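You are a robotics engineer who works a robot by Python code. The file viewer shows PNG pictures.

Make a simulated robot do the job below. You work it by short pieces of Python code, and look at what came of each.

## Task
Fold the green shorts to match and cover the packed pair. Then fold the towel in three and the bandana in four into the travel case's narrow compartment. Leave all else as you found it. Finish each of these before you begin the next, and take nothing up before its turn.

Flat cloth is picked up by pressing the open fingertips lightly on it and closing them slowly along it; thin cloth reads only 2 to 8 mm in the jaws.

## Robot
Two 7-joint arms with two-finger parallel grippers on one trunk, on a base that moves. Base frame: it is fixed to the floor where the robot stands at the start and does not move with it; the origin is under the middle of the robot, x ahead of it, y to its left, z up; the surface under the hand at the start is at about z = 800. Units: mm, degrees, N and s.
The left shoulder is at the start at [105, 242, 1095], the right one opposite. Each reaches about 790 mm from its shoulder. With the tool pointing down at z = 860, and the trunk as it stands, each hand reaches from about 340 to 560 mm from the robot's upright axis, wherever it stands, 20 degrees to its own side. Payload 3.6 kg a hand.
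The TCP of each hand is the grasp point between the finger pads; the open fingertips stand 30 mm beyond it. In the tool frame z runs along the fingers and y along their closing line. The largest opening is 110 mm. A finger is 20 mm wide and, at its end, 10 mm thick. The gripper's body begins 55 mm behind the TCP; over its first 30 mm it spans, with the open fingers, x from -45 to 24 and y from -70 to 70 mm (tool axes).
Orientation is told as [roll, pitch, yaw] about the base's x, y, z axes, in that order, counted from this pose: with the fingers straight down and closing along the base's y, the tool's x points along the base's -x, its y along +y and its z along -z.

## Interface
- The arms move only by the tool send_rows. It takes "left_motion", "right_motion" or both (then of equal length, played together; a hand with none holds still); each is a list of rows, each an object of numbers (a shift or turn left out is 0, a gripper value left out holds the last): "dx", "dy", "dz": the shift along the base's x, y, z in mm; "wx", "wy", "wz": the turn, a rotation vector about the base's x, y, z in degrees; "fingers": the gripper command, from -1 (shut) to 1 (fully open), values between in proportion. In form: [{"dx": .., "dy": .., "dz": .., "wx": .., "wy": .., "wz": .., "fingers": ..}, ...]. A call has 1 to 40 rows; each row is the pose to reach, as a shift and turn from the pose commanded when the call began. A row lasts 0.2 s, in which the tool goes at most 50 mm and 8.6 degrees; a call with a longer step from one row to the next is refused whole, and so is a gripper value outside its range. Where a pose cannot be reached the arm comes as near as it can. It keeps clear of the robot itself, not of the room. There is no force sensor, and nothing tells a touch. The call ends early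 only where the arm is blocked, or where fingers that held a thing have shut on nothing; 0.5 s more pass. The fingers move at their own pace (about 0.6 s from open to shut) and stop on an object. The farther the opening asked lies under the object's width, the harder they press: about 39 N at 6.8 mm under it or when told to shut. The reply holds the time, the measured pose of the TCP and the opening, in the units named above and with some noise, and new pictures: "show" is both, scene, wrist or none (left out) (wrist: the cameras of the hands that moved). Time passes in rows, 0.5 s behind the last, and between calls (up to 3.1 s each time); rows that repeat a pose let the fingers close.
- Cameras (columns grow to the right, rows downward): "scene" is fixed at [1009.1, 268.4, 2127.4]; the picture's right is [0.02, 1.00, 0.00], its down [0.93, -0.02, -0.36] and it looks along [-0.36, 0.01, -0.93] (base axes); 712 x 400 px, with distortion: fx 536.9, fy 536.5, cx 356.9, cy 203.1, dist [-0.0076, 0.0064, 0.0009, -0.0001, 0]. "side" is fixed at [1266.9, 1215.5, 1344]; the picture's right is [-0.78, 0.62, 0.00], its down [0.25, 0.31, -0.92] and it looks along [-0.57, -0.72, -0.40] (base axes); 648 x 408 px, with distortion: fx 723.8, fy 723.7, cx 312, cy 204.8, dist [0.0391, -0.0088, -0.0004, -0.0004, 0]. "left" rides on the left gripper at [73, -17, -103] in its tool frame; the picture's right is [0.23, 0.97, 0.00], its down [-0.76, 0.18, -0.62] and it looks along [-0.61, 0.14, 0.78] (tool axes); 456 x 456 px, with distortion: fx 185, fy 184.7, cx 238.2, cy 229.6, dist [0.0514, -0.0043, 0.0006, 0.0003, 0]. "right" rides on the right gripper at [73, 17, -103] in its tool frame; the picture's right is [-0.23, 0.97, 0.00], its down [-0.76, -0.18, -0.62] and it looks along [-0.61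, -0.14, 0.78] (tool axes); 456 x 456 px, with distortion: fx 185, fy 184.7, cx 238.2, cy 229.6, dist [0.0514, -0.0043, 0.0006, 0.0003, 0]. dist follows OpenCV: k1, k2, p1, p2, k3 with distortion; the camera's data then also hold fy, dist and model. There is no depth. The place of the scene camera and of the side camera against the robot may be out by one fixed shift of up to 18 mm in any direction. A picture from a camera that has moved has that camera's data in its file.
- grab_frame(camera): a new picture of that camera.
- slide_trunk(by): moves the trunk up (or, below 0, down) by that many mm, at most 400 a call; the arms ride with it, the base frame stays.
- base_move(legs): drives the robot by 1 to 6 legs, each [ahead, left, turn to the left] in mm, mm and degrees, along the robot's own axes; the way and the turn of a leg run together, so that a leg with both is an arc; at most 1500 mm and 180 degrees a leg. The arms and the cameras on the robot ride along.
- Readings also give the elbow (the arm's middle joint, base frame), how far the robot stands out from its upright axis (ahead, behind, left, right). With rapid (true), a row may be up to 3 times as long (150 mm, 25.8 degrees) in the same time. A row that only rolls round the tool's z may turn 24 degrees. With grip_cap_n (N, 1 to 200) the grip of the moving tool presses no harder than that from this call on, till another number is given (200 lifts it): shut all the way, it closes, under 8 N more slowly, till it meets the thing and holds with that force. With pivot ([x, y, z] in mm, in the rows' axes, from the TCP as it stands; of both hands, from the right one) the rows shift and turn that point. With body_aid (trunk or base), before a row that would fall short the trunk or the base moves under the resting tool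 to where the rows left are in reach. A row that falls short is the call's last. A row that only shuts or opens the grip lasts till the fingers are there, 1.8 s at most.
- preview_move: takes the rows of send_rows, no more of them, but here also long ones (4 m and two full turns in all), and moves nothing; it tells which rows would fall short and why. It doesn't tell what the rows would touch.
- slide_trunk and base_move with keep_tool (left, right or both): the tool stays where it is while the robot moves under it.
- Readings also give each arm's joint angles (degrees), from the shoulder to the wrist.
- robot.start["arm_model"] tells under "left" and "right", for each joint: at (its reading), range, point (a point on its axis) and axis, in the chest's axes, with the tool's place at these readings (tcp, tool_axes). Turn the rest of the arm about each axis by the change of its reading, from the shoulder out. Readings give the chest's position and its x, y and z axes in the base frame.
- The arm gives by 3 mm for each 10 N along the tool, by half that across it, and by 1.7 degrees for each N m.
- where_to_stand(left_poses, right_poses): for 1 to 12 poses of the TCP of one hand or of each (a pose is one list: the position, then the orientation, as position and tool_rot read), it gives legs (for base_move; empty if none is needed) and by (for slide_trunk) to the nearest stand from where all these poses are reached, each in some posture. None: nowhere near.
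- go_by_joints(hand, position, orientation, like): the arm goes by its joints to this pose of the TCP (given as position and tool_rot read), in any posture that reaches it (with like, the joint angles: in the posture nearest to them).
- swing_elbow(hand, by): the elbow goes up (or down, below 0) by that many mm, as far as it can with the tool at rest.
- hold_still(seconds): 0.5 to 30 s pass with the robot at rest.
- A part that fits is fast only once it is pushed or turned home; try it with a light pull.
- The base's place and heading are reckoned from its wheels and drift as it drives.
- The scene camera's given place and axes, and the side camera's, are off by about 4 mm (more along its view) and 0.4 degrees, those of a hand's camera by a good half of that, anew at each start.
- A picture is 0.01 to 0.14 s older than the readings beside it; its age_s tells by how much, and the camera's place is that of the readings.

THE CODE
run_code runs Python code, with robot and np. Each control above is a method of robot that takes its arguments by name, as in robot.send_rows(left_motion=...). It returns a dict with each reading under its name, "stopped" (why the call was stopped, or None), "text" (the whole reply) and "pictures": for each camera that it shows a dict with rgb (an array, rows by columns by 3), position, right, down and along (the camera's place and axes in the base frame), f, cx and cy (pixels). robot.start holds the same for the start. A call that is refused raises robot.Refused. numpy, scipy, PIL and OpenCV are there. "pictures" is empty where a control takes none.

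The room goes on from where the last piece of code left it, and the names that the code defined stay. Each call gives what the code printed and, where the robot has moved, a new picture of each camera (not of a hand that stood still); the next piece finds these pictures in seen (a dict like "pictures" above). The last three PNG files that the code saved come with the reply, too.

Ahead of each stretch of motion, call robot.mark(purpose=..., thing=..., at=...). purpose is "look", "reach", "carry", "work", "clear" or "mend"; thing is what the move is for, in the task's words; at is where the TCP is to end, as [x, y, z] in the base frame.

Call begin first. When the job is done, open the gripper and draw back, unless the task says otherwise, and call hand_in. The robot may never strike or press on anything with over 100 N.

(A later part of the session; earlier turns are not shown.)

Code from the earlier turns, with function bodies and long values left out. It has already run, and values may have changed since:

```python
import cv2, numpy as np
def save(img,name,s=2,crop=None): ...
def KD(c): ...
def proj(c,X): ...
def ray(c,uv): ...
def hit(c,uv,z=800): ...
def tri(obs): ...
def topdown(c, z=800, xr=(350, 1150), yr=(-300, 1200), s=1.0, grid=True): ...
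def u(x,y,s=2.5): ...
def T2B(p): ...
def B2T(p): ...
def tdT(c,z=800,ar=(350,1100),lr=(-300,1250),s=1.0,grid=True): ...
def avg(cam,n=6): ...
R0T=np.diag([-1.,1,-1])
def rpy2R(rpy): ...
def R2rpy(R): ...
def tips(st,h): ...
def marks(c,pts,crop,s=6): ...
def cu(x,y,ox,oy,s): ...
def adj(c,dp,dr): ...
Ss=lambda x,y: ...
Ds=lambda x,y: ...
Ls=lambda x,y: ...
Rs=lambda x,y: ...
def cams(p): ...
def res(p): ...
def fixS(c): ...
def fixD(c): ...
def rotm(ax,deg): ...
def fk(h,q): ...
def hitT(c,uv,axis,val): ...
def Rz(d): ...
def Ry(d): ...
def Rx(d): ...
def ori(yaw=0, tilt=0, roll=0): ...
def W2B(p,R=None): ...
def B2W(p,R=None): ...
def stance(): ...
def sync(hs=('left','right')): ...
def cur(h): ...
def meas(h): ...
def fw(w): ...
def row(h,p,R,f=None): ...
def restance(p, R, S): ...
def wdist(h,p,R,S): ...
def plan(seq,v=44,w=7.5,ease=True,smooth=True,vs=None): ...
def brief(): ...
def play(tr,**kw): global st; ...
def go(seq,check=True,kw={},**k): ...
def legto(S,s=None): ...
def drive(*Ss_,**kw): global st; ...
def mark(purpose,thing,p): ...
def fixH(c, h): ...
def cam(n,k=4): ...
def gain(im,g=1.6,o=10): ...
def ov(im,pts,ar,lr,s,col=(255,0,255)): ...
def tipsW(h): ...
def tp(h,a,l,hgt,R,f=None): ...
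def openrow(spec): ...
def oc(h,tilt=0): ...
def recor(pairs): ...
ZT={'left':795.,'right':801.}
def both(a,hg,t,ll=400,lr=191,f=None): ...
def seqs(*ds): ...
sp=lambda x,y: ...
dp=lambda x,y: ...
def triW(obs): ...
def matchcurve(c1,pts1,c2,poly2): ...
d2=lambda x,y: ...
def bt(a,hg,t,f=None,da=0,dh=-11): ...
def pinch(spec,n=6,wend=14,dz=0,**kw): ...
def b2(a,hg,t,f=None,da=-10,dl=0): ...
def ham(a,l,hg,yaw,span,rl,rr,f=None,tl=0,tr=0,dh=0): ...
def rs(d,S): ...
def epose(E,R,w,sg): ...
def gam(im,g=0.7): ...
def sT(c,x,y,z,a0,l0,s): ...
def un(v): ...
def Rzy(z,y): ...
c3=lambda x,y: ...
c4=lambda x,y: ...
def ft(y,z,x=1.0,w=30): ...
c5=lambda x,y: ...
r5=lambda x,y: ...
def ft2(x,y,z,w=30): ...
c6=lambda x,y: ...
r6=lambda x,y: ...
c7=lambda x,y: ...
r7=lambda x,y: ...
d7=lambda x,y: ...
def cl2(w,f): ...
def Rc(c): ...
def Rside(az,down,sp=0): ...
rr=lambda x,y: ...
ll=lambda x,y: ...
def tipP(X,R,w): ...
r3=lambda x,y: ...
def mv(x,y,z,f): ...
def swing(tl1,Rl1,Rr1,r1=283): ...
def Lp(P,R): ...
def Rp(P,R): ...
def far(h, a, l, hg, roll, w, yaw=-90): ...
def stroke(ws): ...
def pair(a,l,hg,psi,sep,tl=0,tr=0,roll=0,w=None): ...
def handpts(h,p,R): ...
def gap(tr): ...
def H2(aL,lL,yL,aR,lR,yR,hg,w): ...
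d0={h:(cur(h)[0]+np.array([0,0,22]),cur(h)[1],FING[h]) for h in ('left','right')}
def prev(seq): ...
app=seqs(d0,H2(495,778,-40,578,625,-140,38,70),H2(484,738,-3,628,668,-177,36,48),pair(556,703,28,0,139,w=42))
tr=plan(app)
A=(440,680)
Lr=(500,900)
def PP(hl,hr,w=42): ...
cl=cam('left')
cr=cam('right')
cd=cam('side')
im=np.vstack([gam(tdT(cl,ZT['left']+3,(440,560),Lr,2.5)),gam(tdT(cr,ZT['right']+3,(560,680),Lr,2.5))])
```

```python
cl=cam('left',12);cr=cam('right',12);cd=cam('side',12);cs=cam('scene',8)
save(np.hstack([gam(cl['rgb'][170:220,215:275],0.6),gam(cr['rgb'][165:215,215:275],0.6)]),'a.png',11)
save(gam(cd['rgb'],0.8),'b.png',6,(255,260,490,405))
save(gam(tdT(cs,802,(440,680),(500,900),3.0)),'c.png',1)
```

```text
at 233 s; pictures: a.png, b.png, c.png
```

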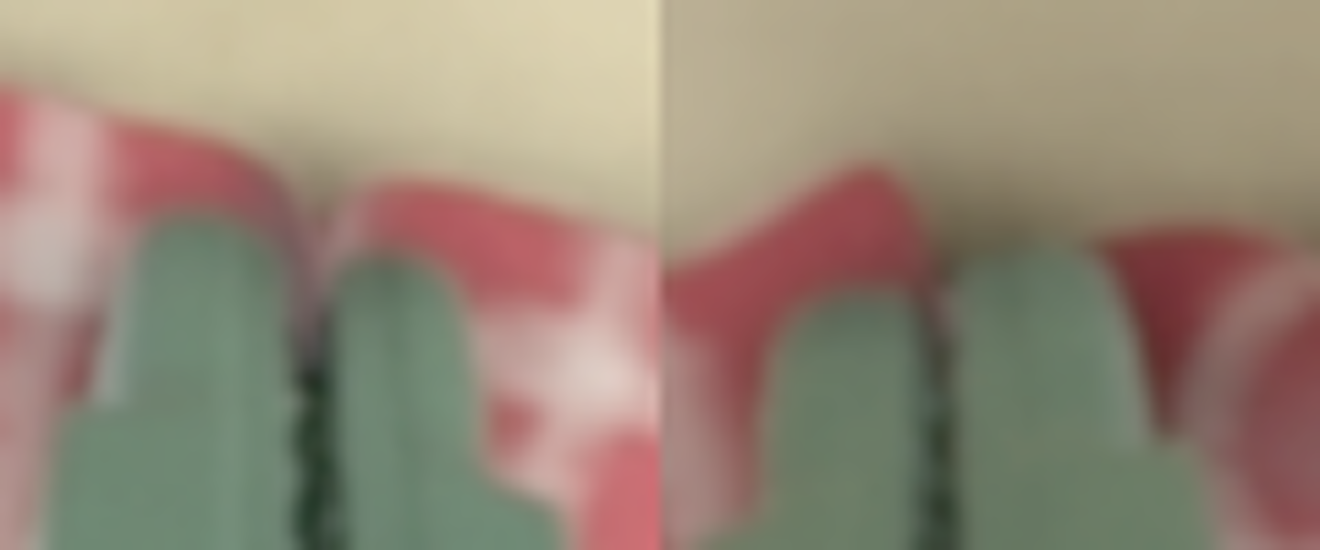

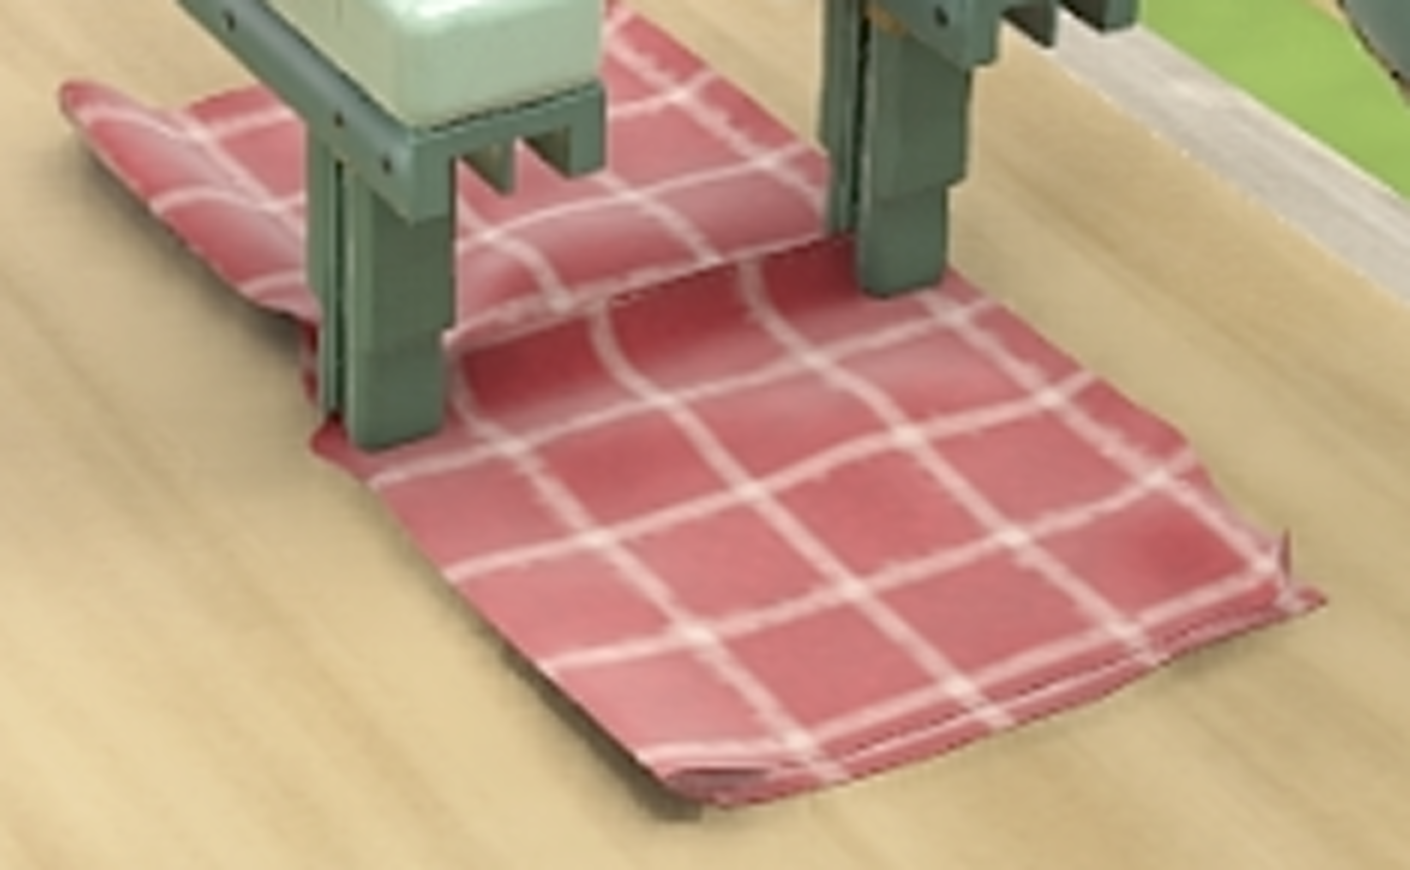

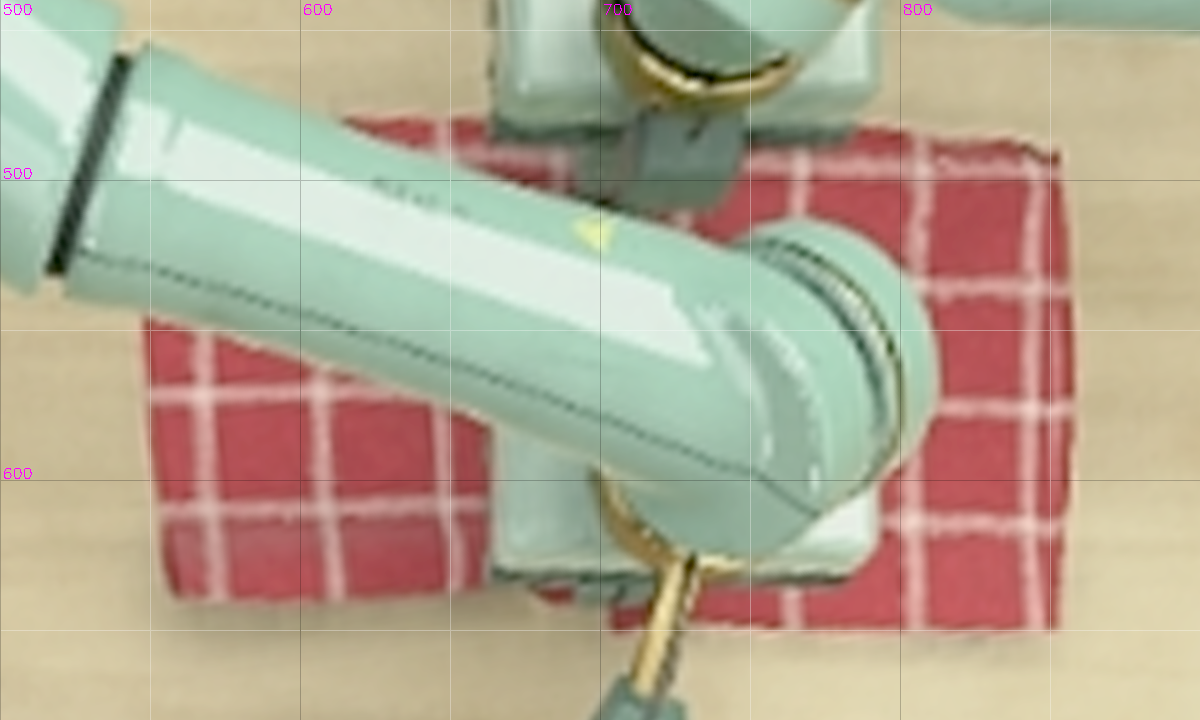

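```python
def PU(h,da=0): return {'left':tp('left',487-da,704.5,h,ori(0),-1.),'right':tp('right',623+da,703.2,h+0.3,ori(180),-1.)}
mark('work','bandana',(555,704,900))
print(go(seqs(PU(15),PU(70)),vs=[8,18]))
brief()
cl=cam('left');cr=cam('right');cd=cam('side',8)
save(gam(cd['rgb'],0.8),'b.png',5,(245,200,500,405))
save(np.hstack([gam(cl['rgb'][90:290,100:380]),gam(cr['rgb'][90:290,100:380])]),'c.png',2.5)
```

```text
True
left: p=[486.8 703.9 895.3] err=[-0.2 -0.6  0.3] rpy=[-0. -0.  0.] w=1.9 elbow=[ 492.  989. 1137.] q=[ 112.   24. -101.  123.  121.  -95.  126.]
right: p=[622.7 703.4 901.1] err=[-0.3  0.2 -0.2] rpy=[   0.   -0. -180.] w=1.8 elbow=[ 517.  434. 1081.] q=[ 100.   -0.  -86.   74. -131.  113.   37.]
stance [ 99.6 641.5   0.7] chest 1101.3 t 234.3
at 234 s; pictures: scene, right, left, side, b.png, c.png
```

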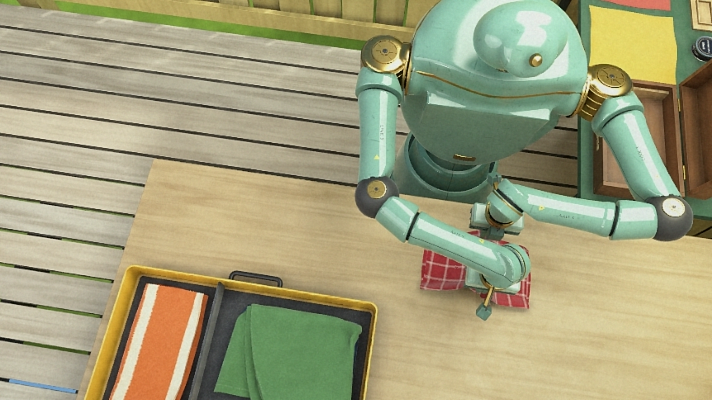

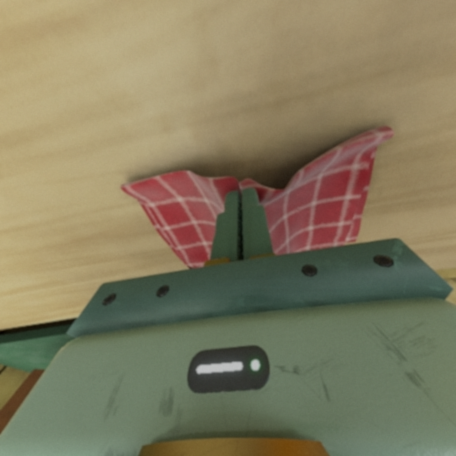

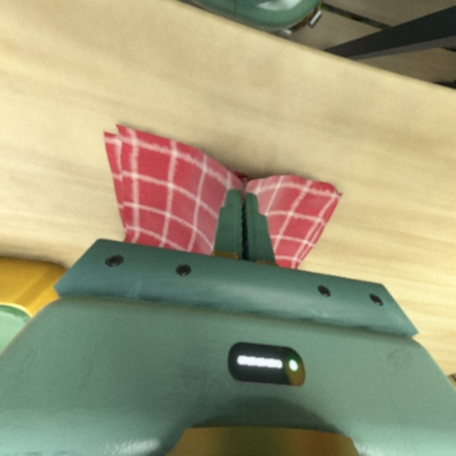

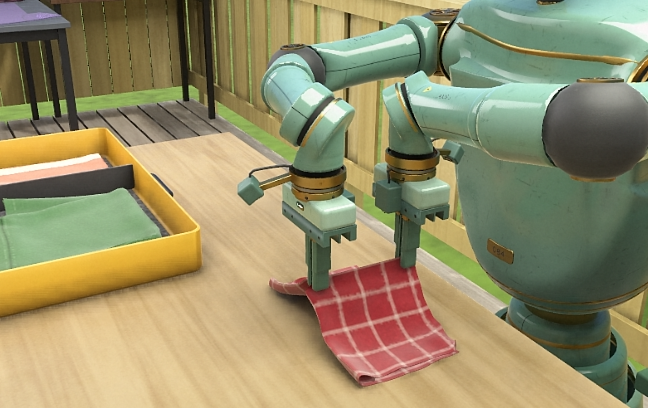

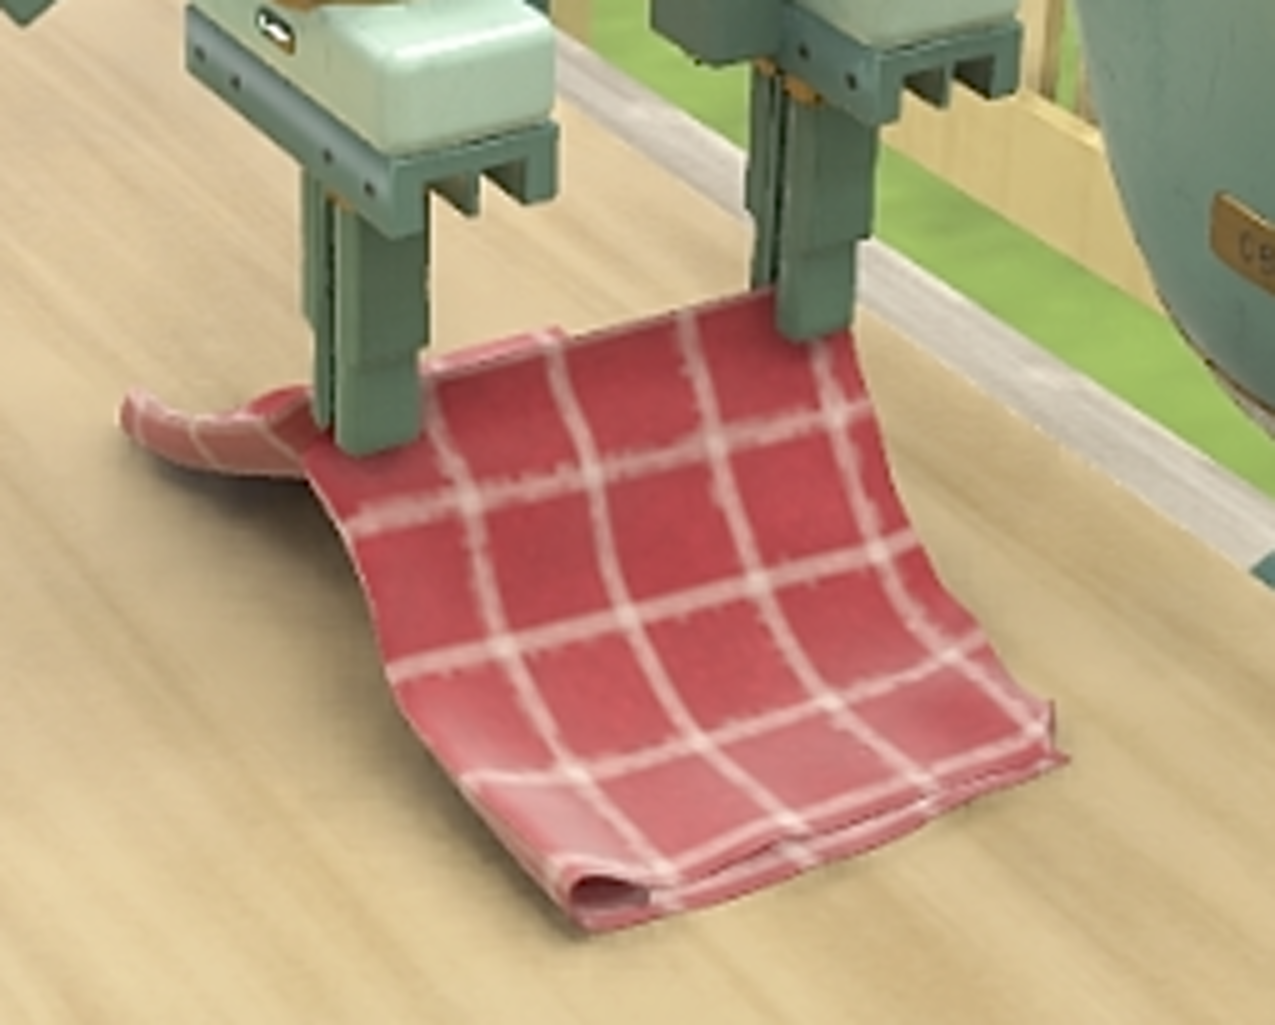

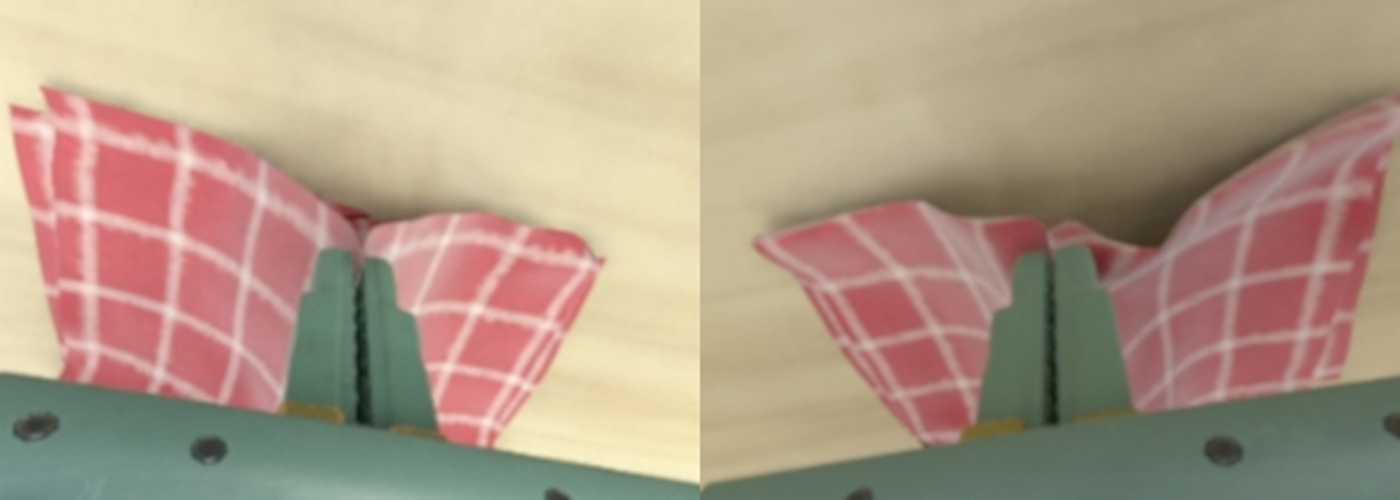

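```python
mark('work','bandana',(555,704,1015))
print(go(seqs(PU(130),PU(185)),vs=[24,18]))
brief()
cl=cam('left');cr=cam('right');cd=cam('side',8)
save(gam(cd['rgb'],0.8),'b.png',5,(245,150,500,370))
save(np.hstack([gam(cl['rgb'][90:290,140:340]),gam(cr['rgb'][90:290,140:340])]),'c.png',3.5)
```

```text
True
left: p=[ 487.5  704.1 1010.6] err=[ 0.5 -0.4  0.6] rpy=[-0. -0.  0.] w=1.9 elbow=[ 469.  993. 1215.] q=[ 127.   25.  -94.  120.  144. -102.  124.]
right: p=[ 622.   703.8 1015.8] err=[-1.   0.6 -0.5] rpy=[   0.   -0. -180.] w=1.8 elbow=[ 511.  442. 1155.] q=[ 113.   -2.  -83.   70. -126.  124.   30.]
stance [ 99.6 641.5   0.7] chest 1102.2 t 236.3
at 237 s; pictures: scene, right, left, side, b.png, c.png
```

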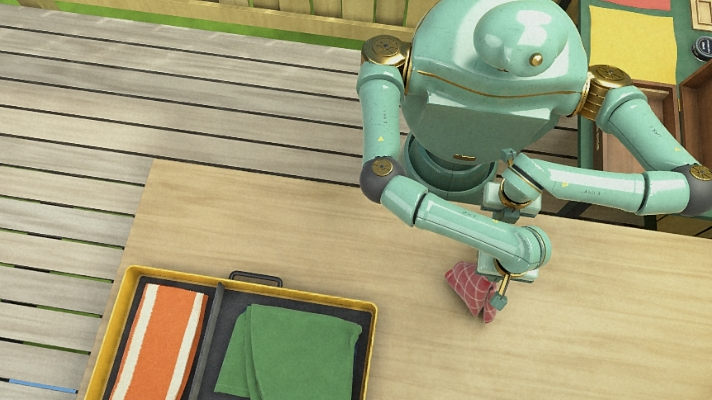

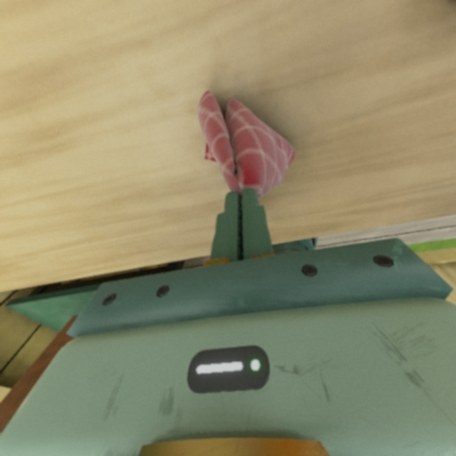

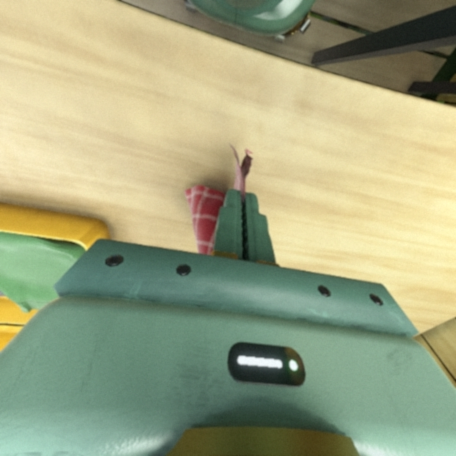

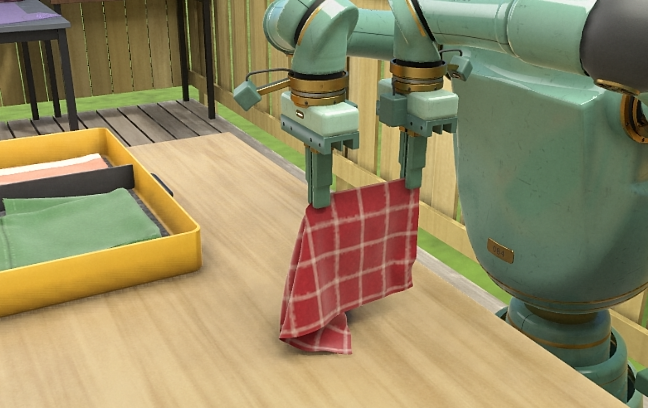

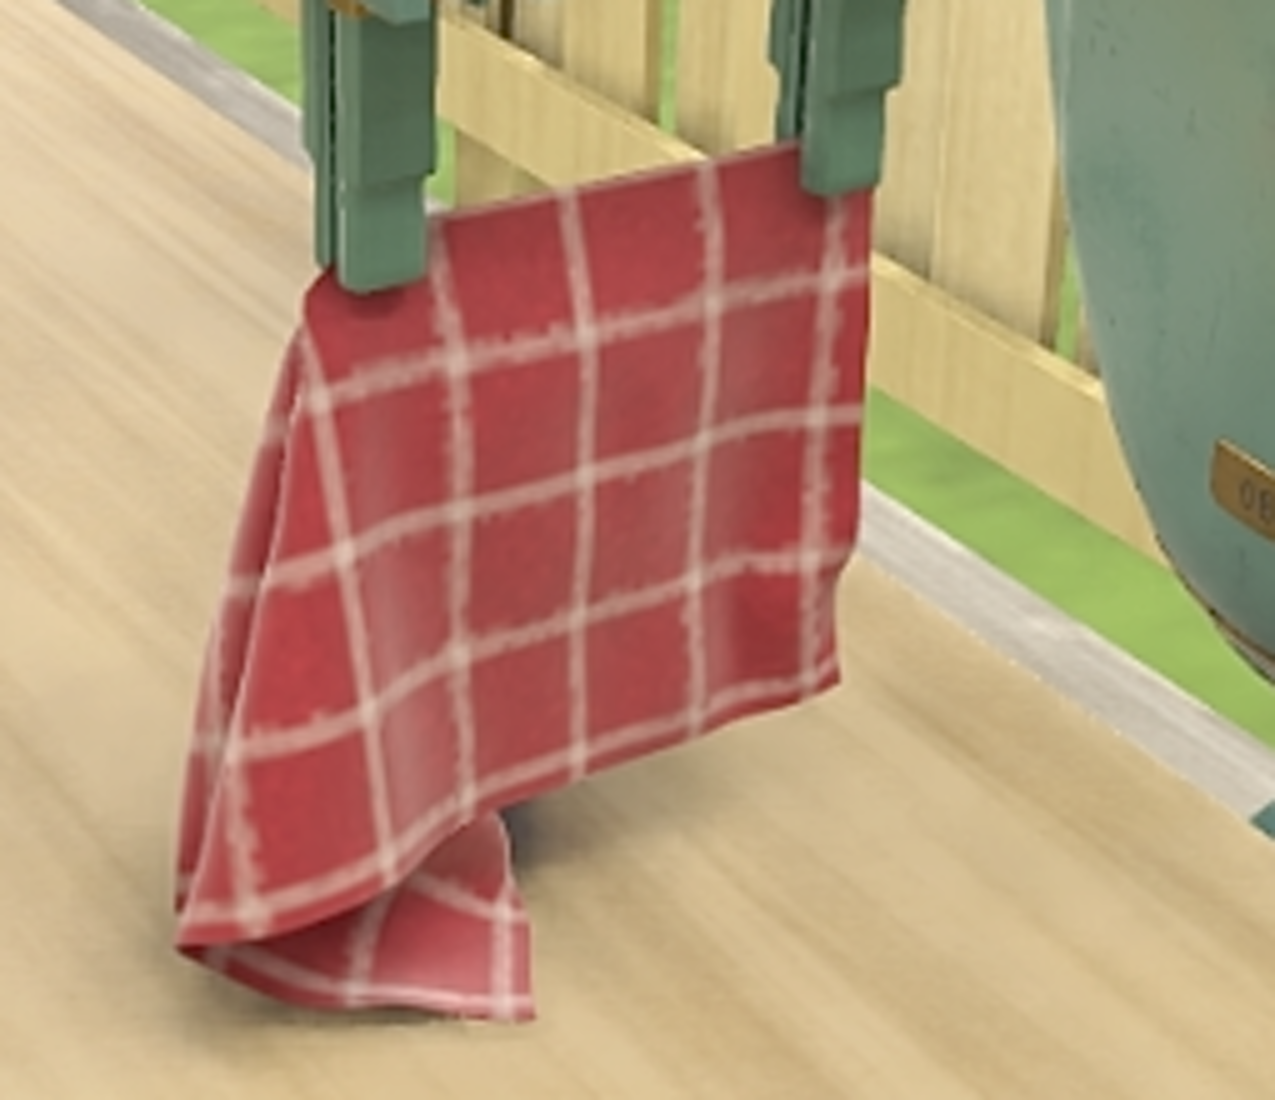

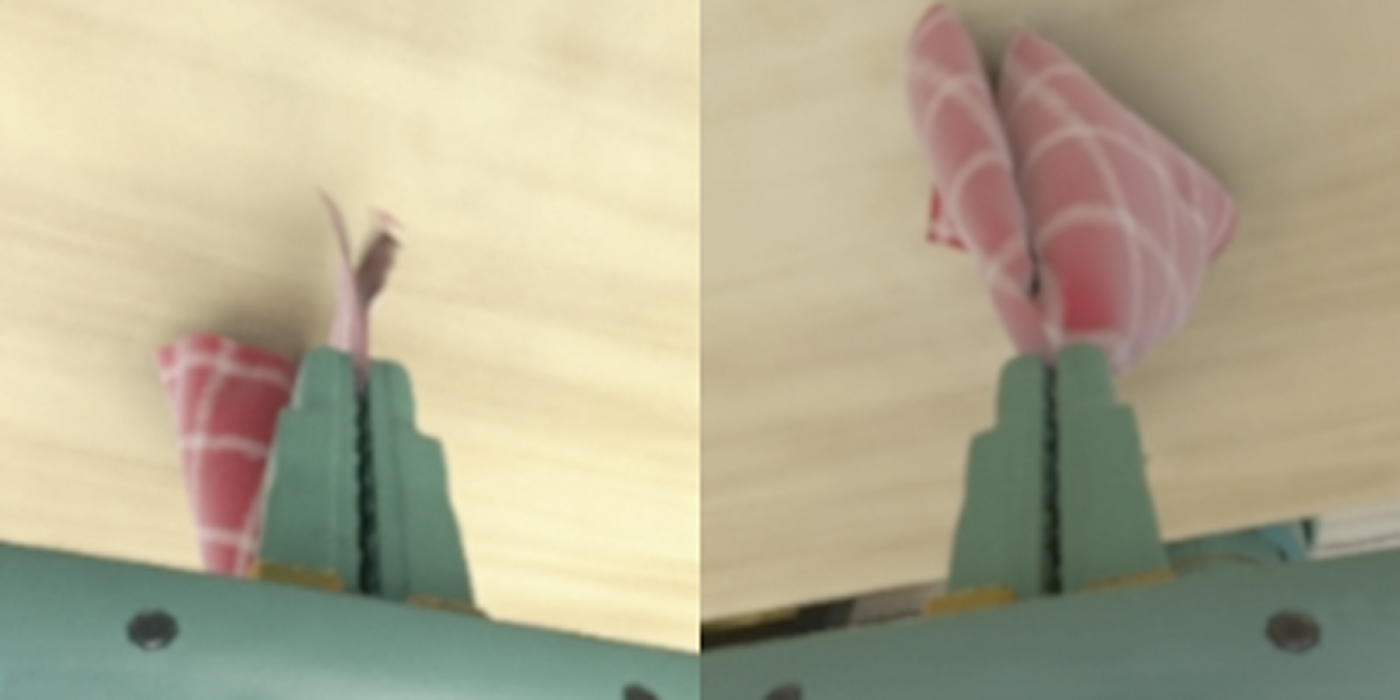

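```python
cs=cam('scene',8)
print('K3',hitT(cd,np.array([[352,354.]]),2,802).round())
print('K4 tri',triW([(cl,(187,191)),(cr,(293,152))]))
def flag(aC,l,hC,phi,sep=134,wl=-1,dl=(0,0),psi=0):
    Q=Rz(psi)@Ry(-phi);RL=Q@R0T;RR=Q@Rz(180)@R0T
    C=np.array([aC,l,hC]);M=C+Q@np.array([-sep+dl[0],0,-dl[1]])
    return {'left':tp('left',M[0],M[1]+1.0,M[2],RL,-1. if wl<0 else fw(wl)),'right':tp('right',C[0],C[1],C[2],RR,-1.)}
for aC in (720,760):
    s=seqs(flag(660,703,240,15),flag(aC-30,703,280,40),flag(aC,703,300,60),flag(aC,703,310,75),flag(aC,703,310,90))
    print(aC,prev(s)[:800])
save(gam(cs['rgb']),'a.png',6,(420,220,560,340))
```

```text
K3 [[623. 774. 802.]]
K4 tri (array([588.1, 626.9, 808.9]), [5.0, 5.0])
720 every row is in reach
760 every row is in reach
at 237 s; pictures: scene, side, a.png
```

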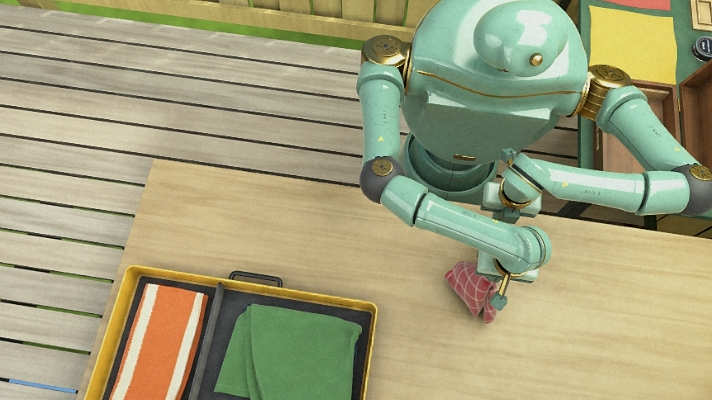

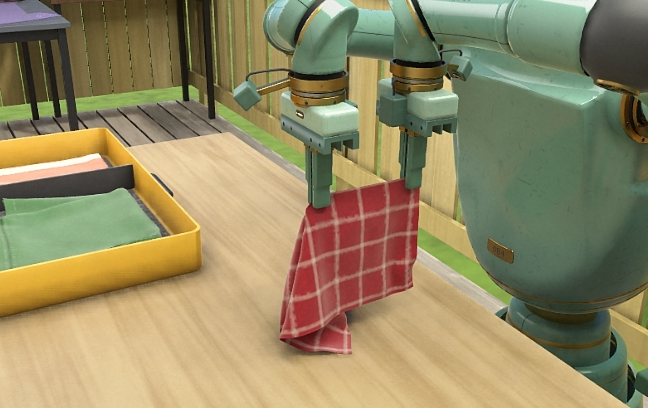

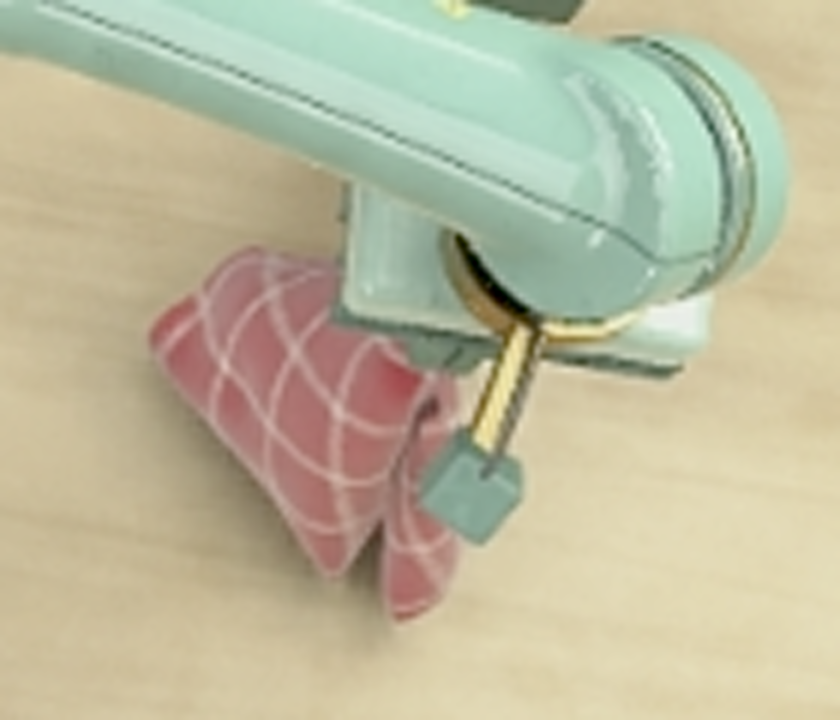

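```python
mark('mend','bandana',(770,703,1090))
print(go(seqs(flag(680,703,230,4),flag(775,703,262,12)),v=36))
brief()
cl=cam('left');cr=cam('right');cd=cam('side',8);cs=cam('scene',8)
save(gam(cd['rgb'],0.8),'b.png',4,(130,120,400,390))
save(np.hstack([gam(cl['rgb'][70:290,140:340]),gam(cr['rgb'][70:290,140:340])]),'c.png',3.5)
save(gam(cs['rgb']),'a.png',6,(420,270,560,400))
```

```text
PREVIEW left hand would fall short: row 6 (row 6: the arm would meet the other arm; short by 13.0 mm and 1.0 degrees; the last pose is in reach with the trunk moved by -150.0 mm; with body_aid the robot looks for a place from which the rows are in reach)
right hand would fall short: row 5, 6 (row 5: joint 2 at its end (1 is at the shoulder); short by 28.0 mm and 2.0 degrees; no clear posture reaches the last pose from here; it does with the base 100.0 mm ahead and 0.0 to the left; it does with the tool turned by [17.0, -24.0, 4.0] degrees about the base axes; with body_aid the robot looks for a place from which the rows are in reach)
False
left: p=[ 487.5  704.1 1010.6] err=[ 0.5 -0.4  0.6] rpy=[-0. -0.  0.] w=1.9 elbow=[ 469.  993. 1215.] q=[ 127.   25.  -94.  120.  144. -102.  124.]
right: p=[ 622.   703.8 1015.8] err=[-1.   0.6 -0.5] rpy=[   0.   -0. -180.] w=1.8 elbow=[ 511.  442. 1155.] q=[ 113.   -2.  -83.   70. -126.  124.   30.]
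stance [ 99.6 641.5   0.7] chest 1102.2 t 236.3
at 237 s; pictures: scene, side, b.png, c.png, a.png
```

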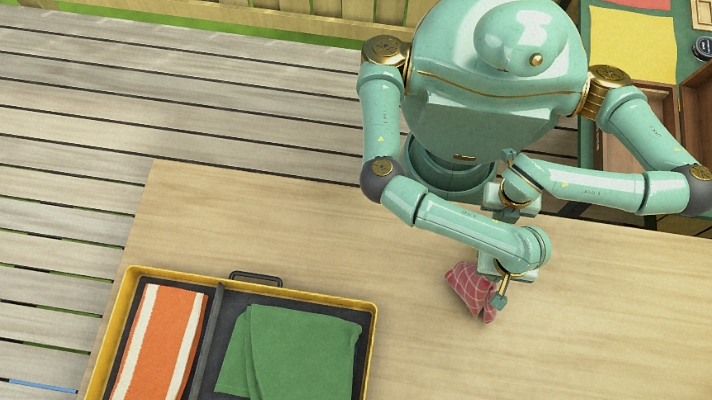

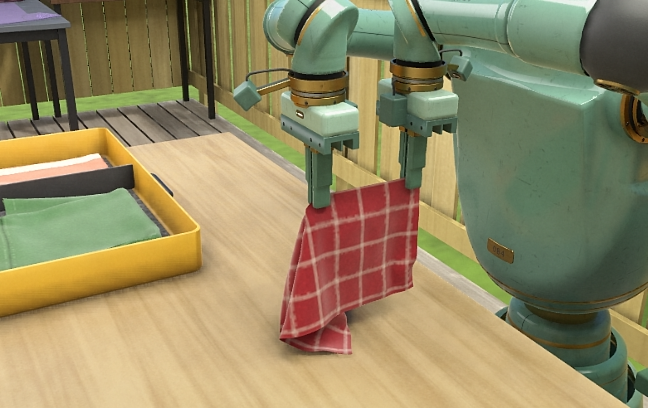

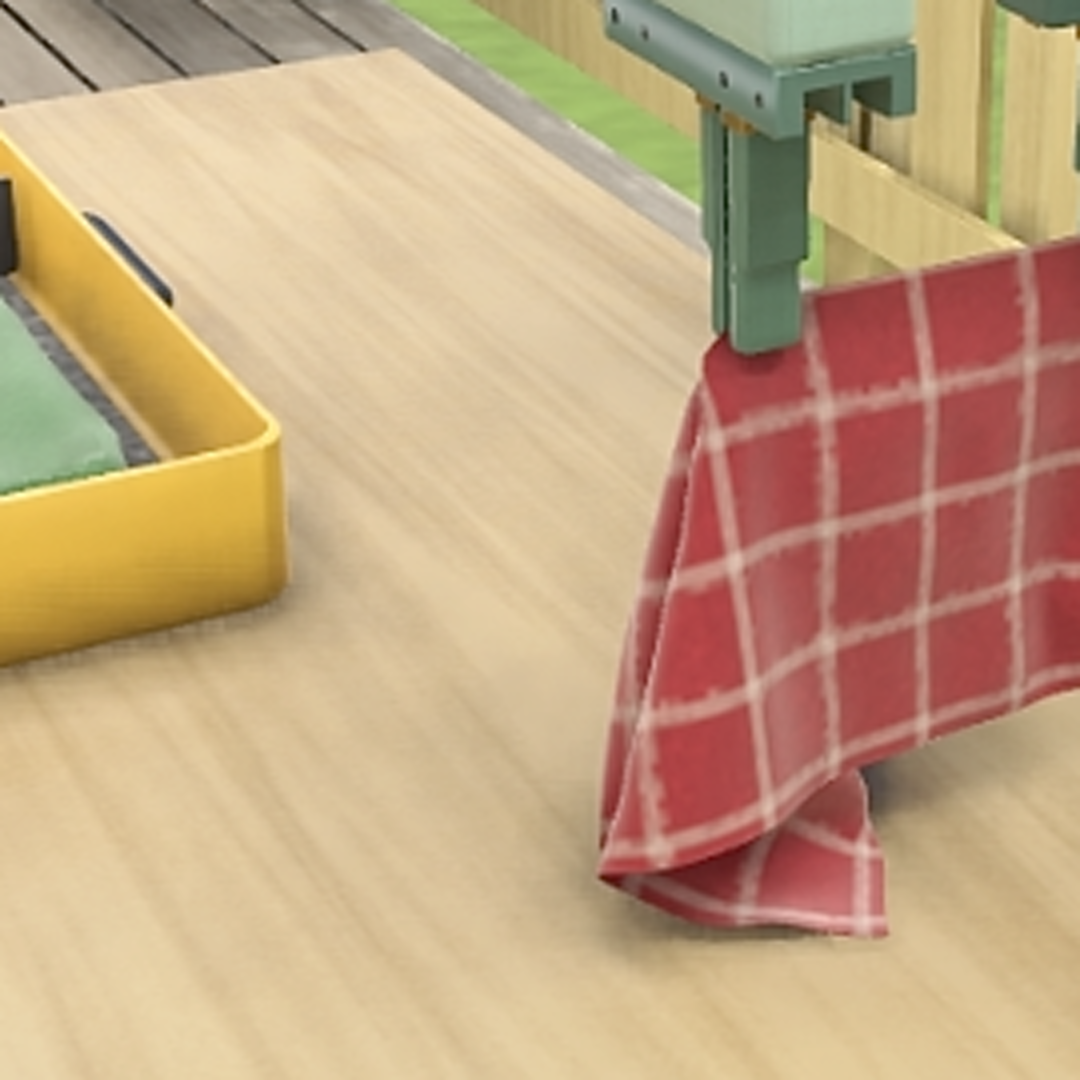

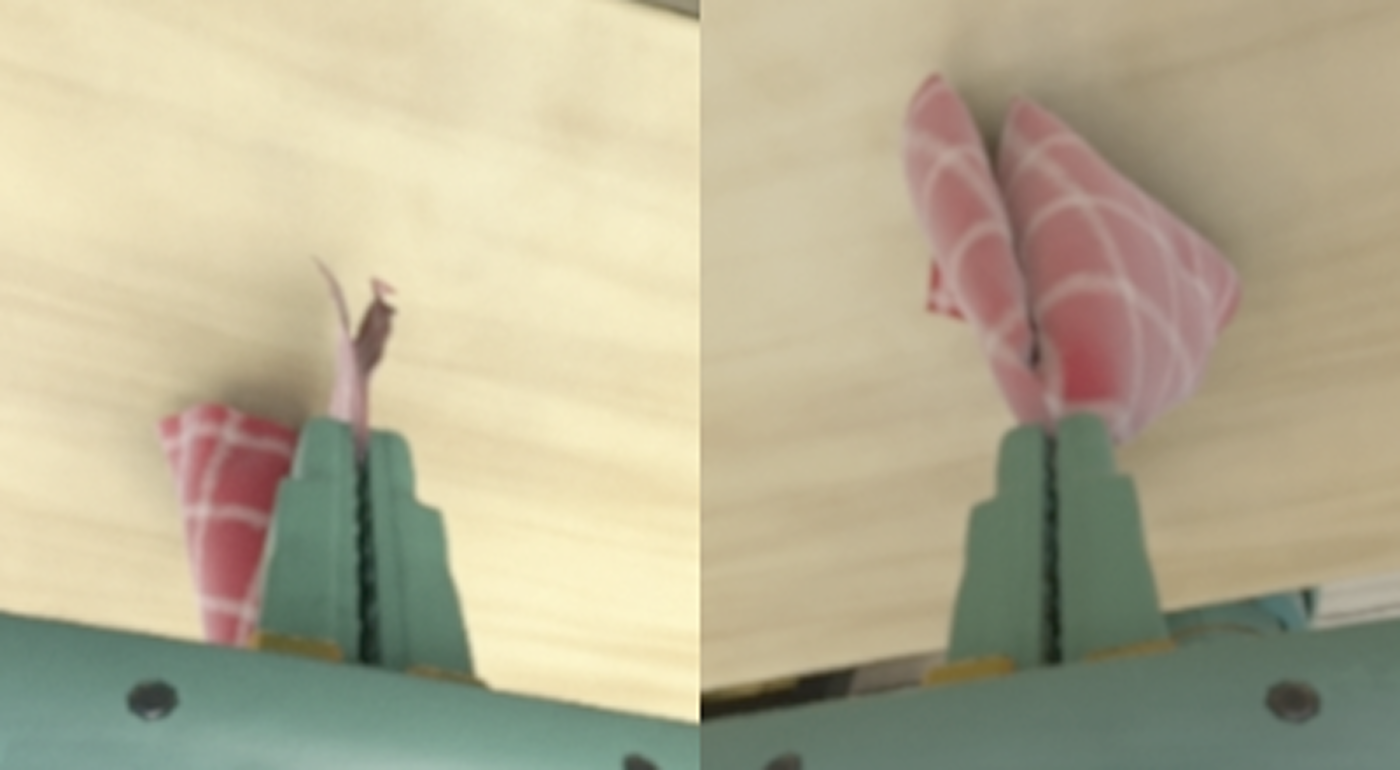

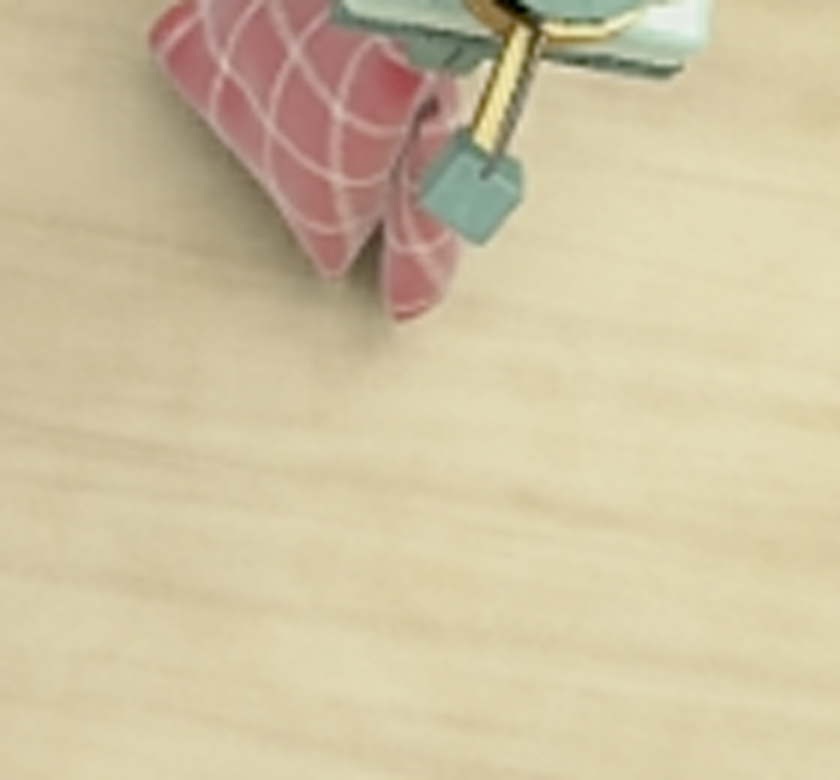

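```python
C=np.array([637,704,1000.])
for nm,obs in [('-l tip',[(cs,(445,276.7)),(cr,(294.3,152.9))]),('-l tip3',[(cs,(445,276.7)),(cl,(186,191))]),('far tip',[(cs,(475.8,315.8)),(cr,(230.9,98))]),('+l tip',[(cs,(486.7,323.3)),(cr,(207.4,91))]),('+l tip side',[(cd,(280,339.5)),(cr,(207.4,91))]),('K3',[(cd,(352,354)),(cr,(205,158))]),('shoulder',[(cs,(461.5,261.3)),(cl,(200,186))])]:
    X,e=triW(obs);print(nm,X,e,round(np.linalg.norm(X-C)))
save(gam(cr['rgb'][80:200,185:305],0.65),'a.png',9)
cs=cam('scene',16);save(gam(cs['rgb'],0.8),'b.png',12,(438,252,505,330))
```

```text
-l tip [602.  624.3 835.2] [6.5, 6.5] 186
-l tip3 [597.3 627.7 792.9] [0.6, 0.6] 224
far tip [681.6 704.5 809.1] [6.1, 6.1] 196
+l tip [692.9 737.1 781.1] [5.2, 5.2] 228
+l tip side [695.3 725.6 818.9] [4.5, 4.5] 191
K3 [611.6 762.9 793.6] [4.5, 4.5] 216
shoulder [561.9 658.  830.3] [2.0, 2.0] 191
at 237 s; pictures: a.png, b.png
```

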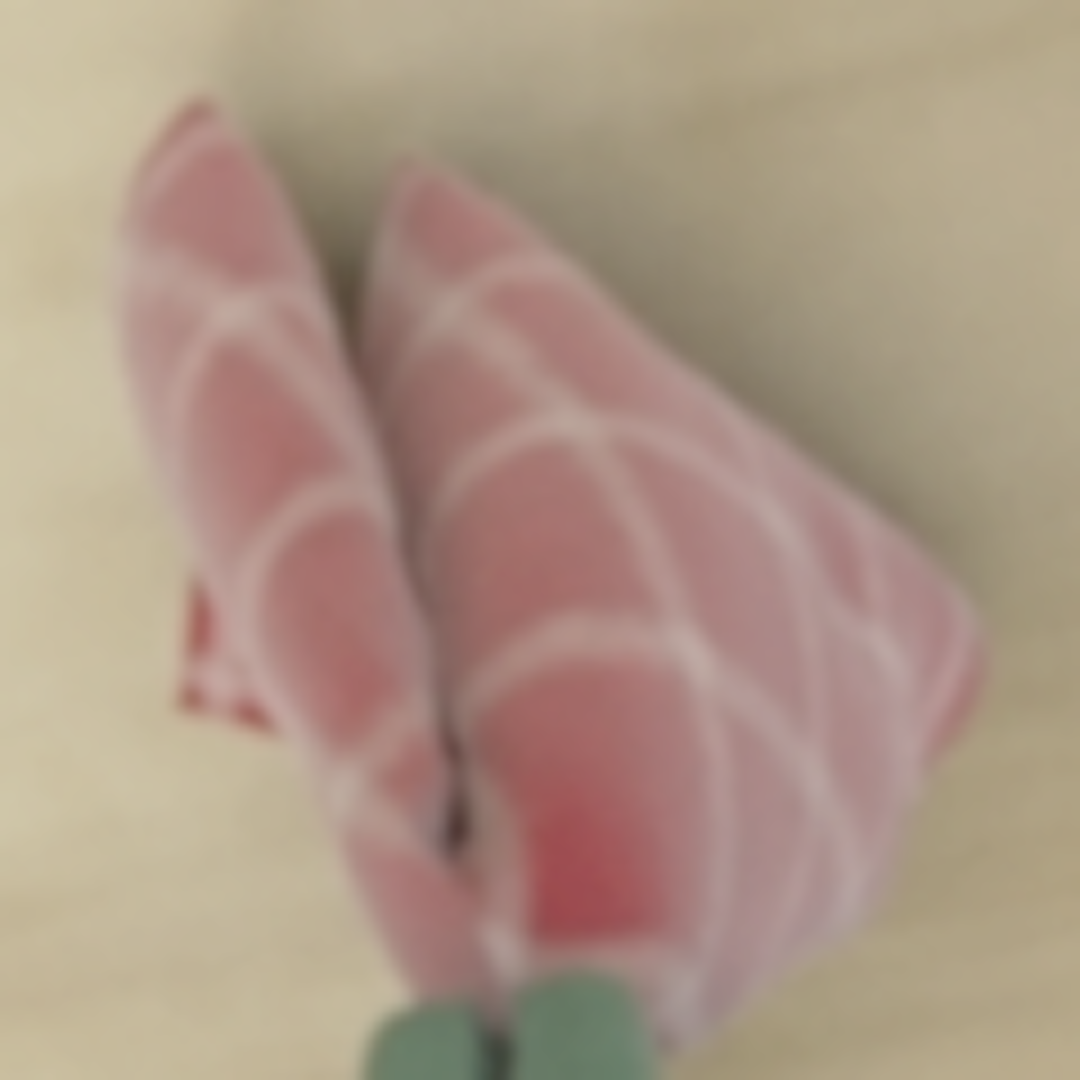

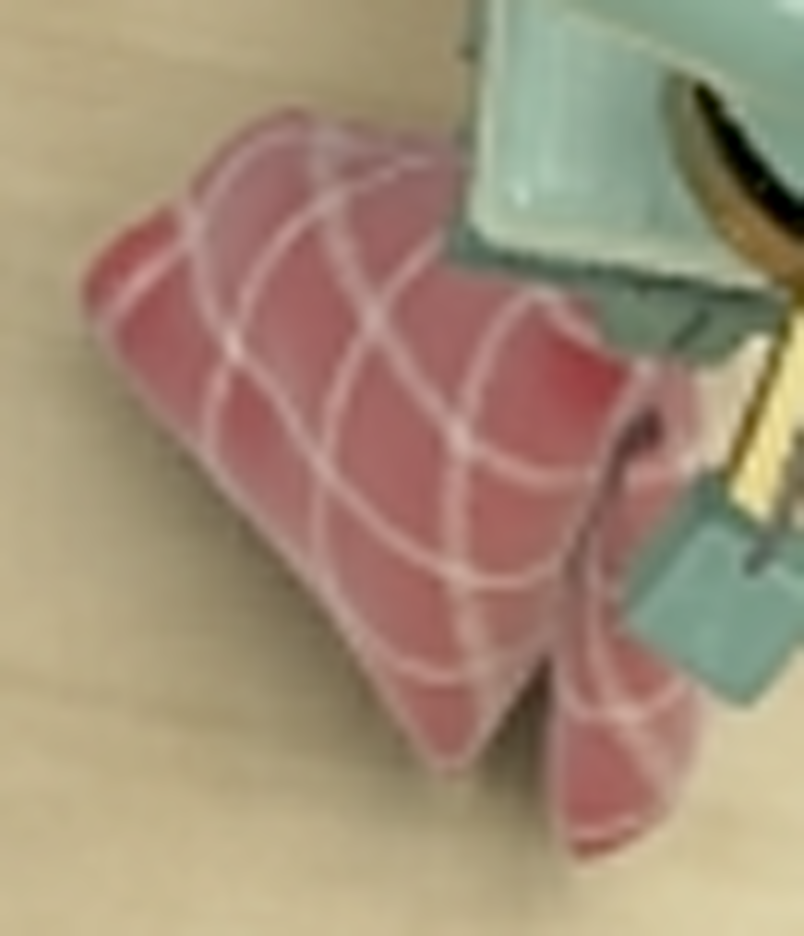

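```python
mark('mend','bandana',(620,800,945))
print(go(seqs(flag(623,750,168,0),flag(620,800,115,0)),v=26))
brief()
cl=cam('left');cr=cam('right');cd=cam('side',8);cs=cam('scene',8)
save(gam(cd['rgb'],0.8),'b.png',4,(220,170,520,408))
save(gam(tdT(cs,802,(440,780),(520,920),3.0)),'a.png',1)
save(gam(tdT(cr,802,(440,780),(520,920),3.0)),'c.png',1)
```

```text
True
left: p=[485.1 800.1 939.9] err=[-0.9 -0.9 -0.1] rpy=[-0. -0.  0.] w=1.9 elbow=[ 434. 1085. 1152.] q=[ 118.   44.  -98.  132.  130. -102.  118.]
right: p=[620.3 800.3 945.3] err=[ 0.3  0.3 -0.7] rpy=[   0.    0. -180.] w=1.8 elbow=[ 483.  546. 1115.] q=[ 107.  -22.  -86.   45. -128.  115.   29.]
stance [ 99.6 641.5   0.7] chest 1101.2 t 239.1
at 239 s; pictures: scene, right, left, side, b.png, a.png, c.png
```

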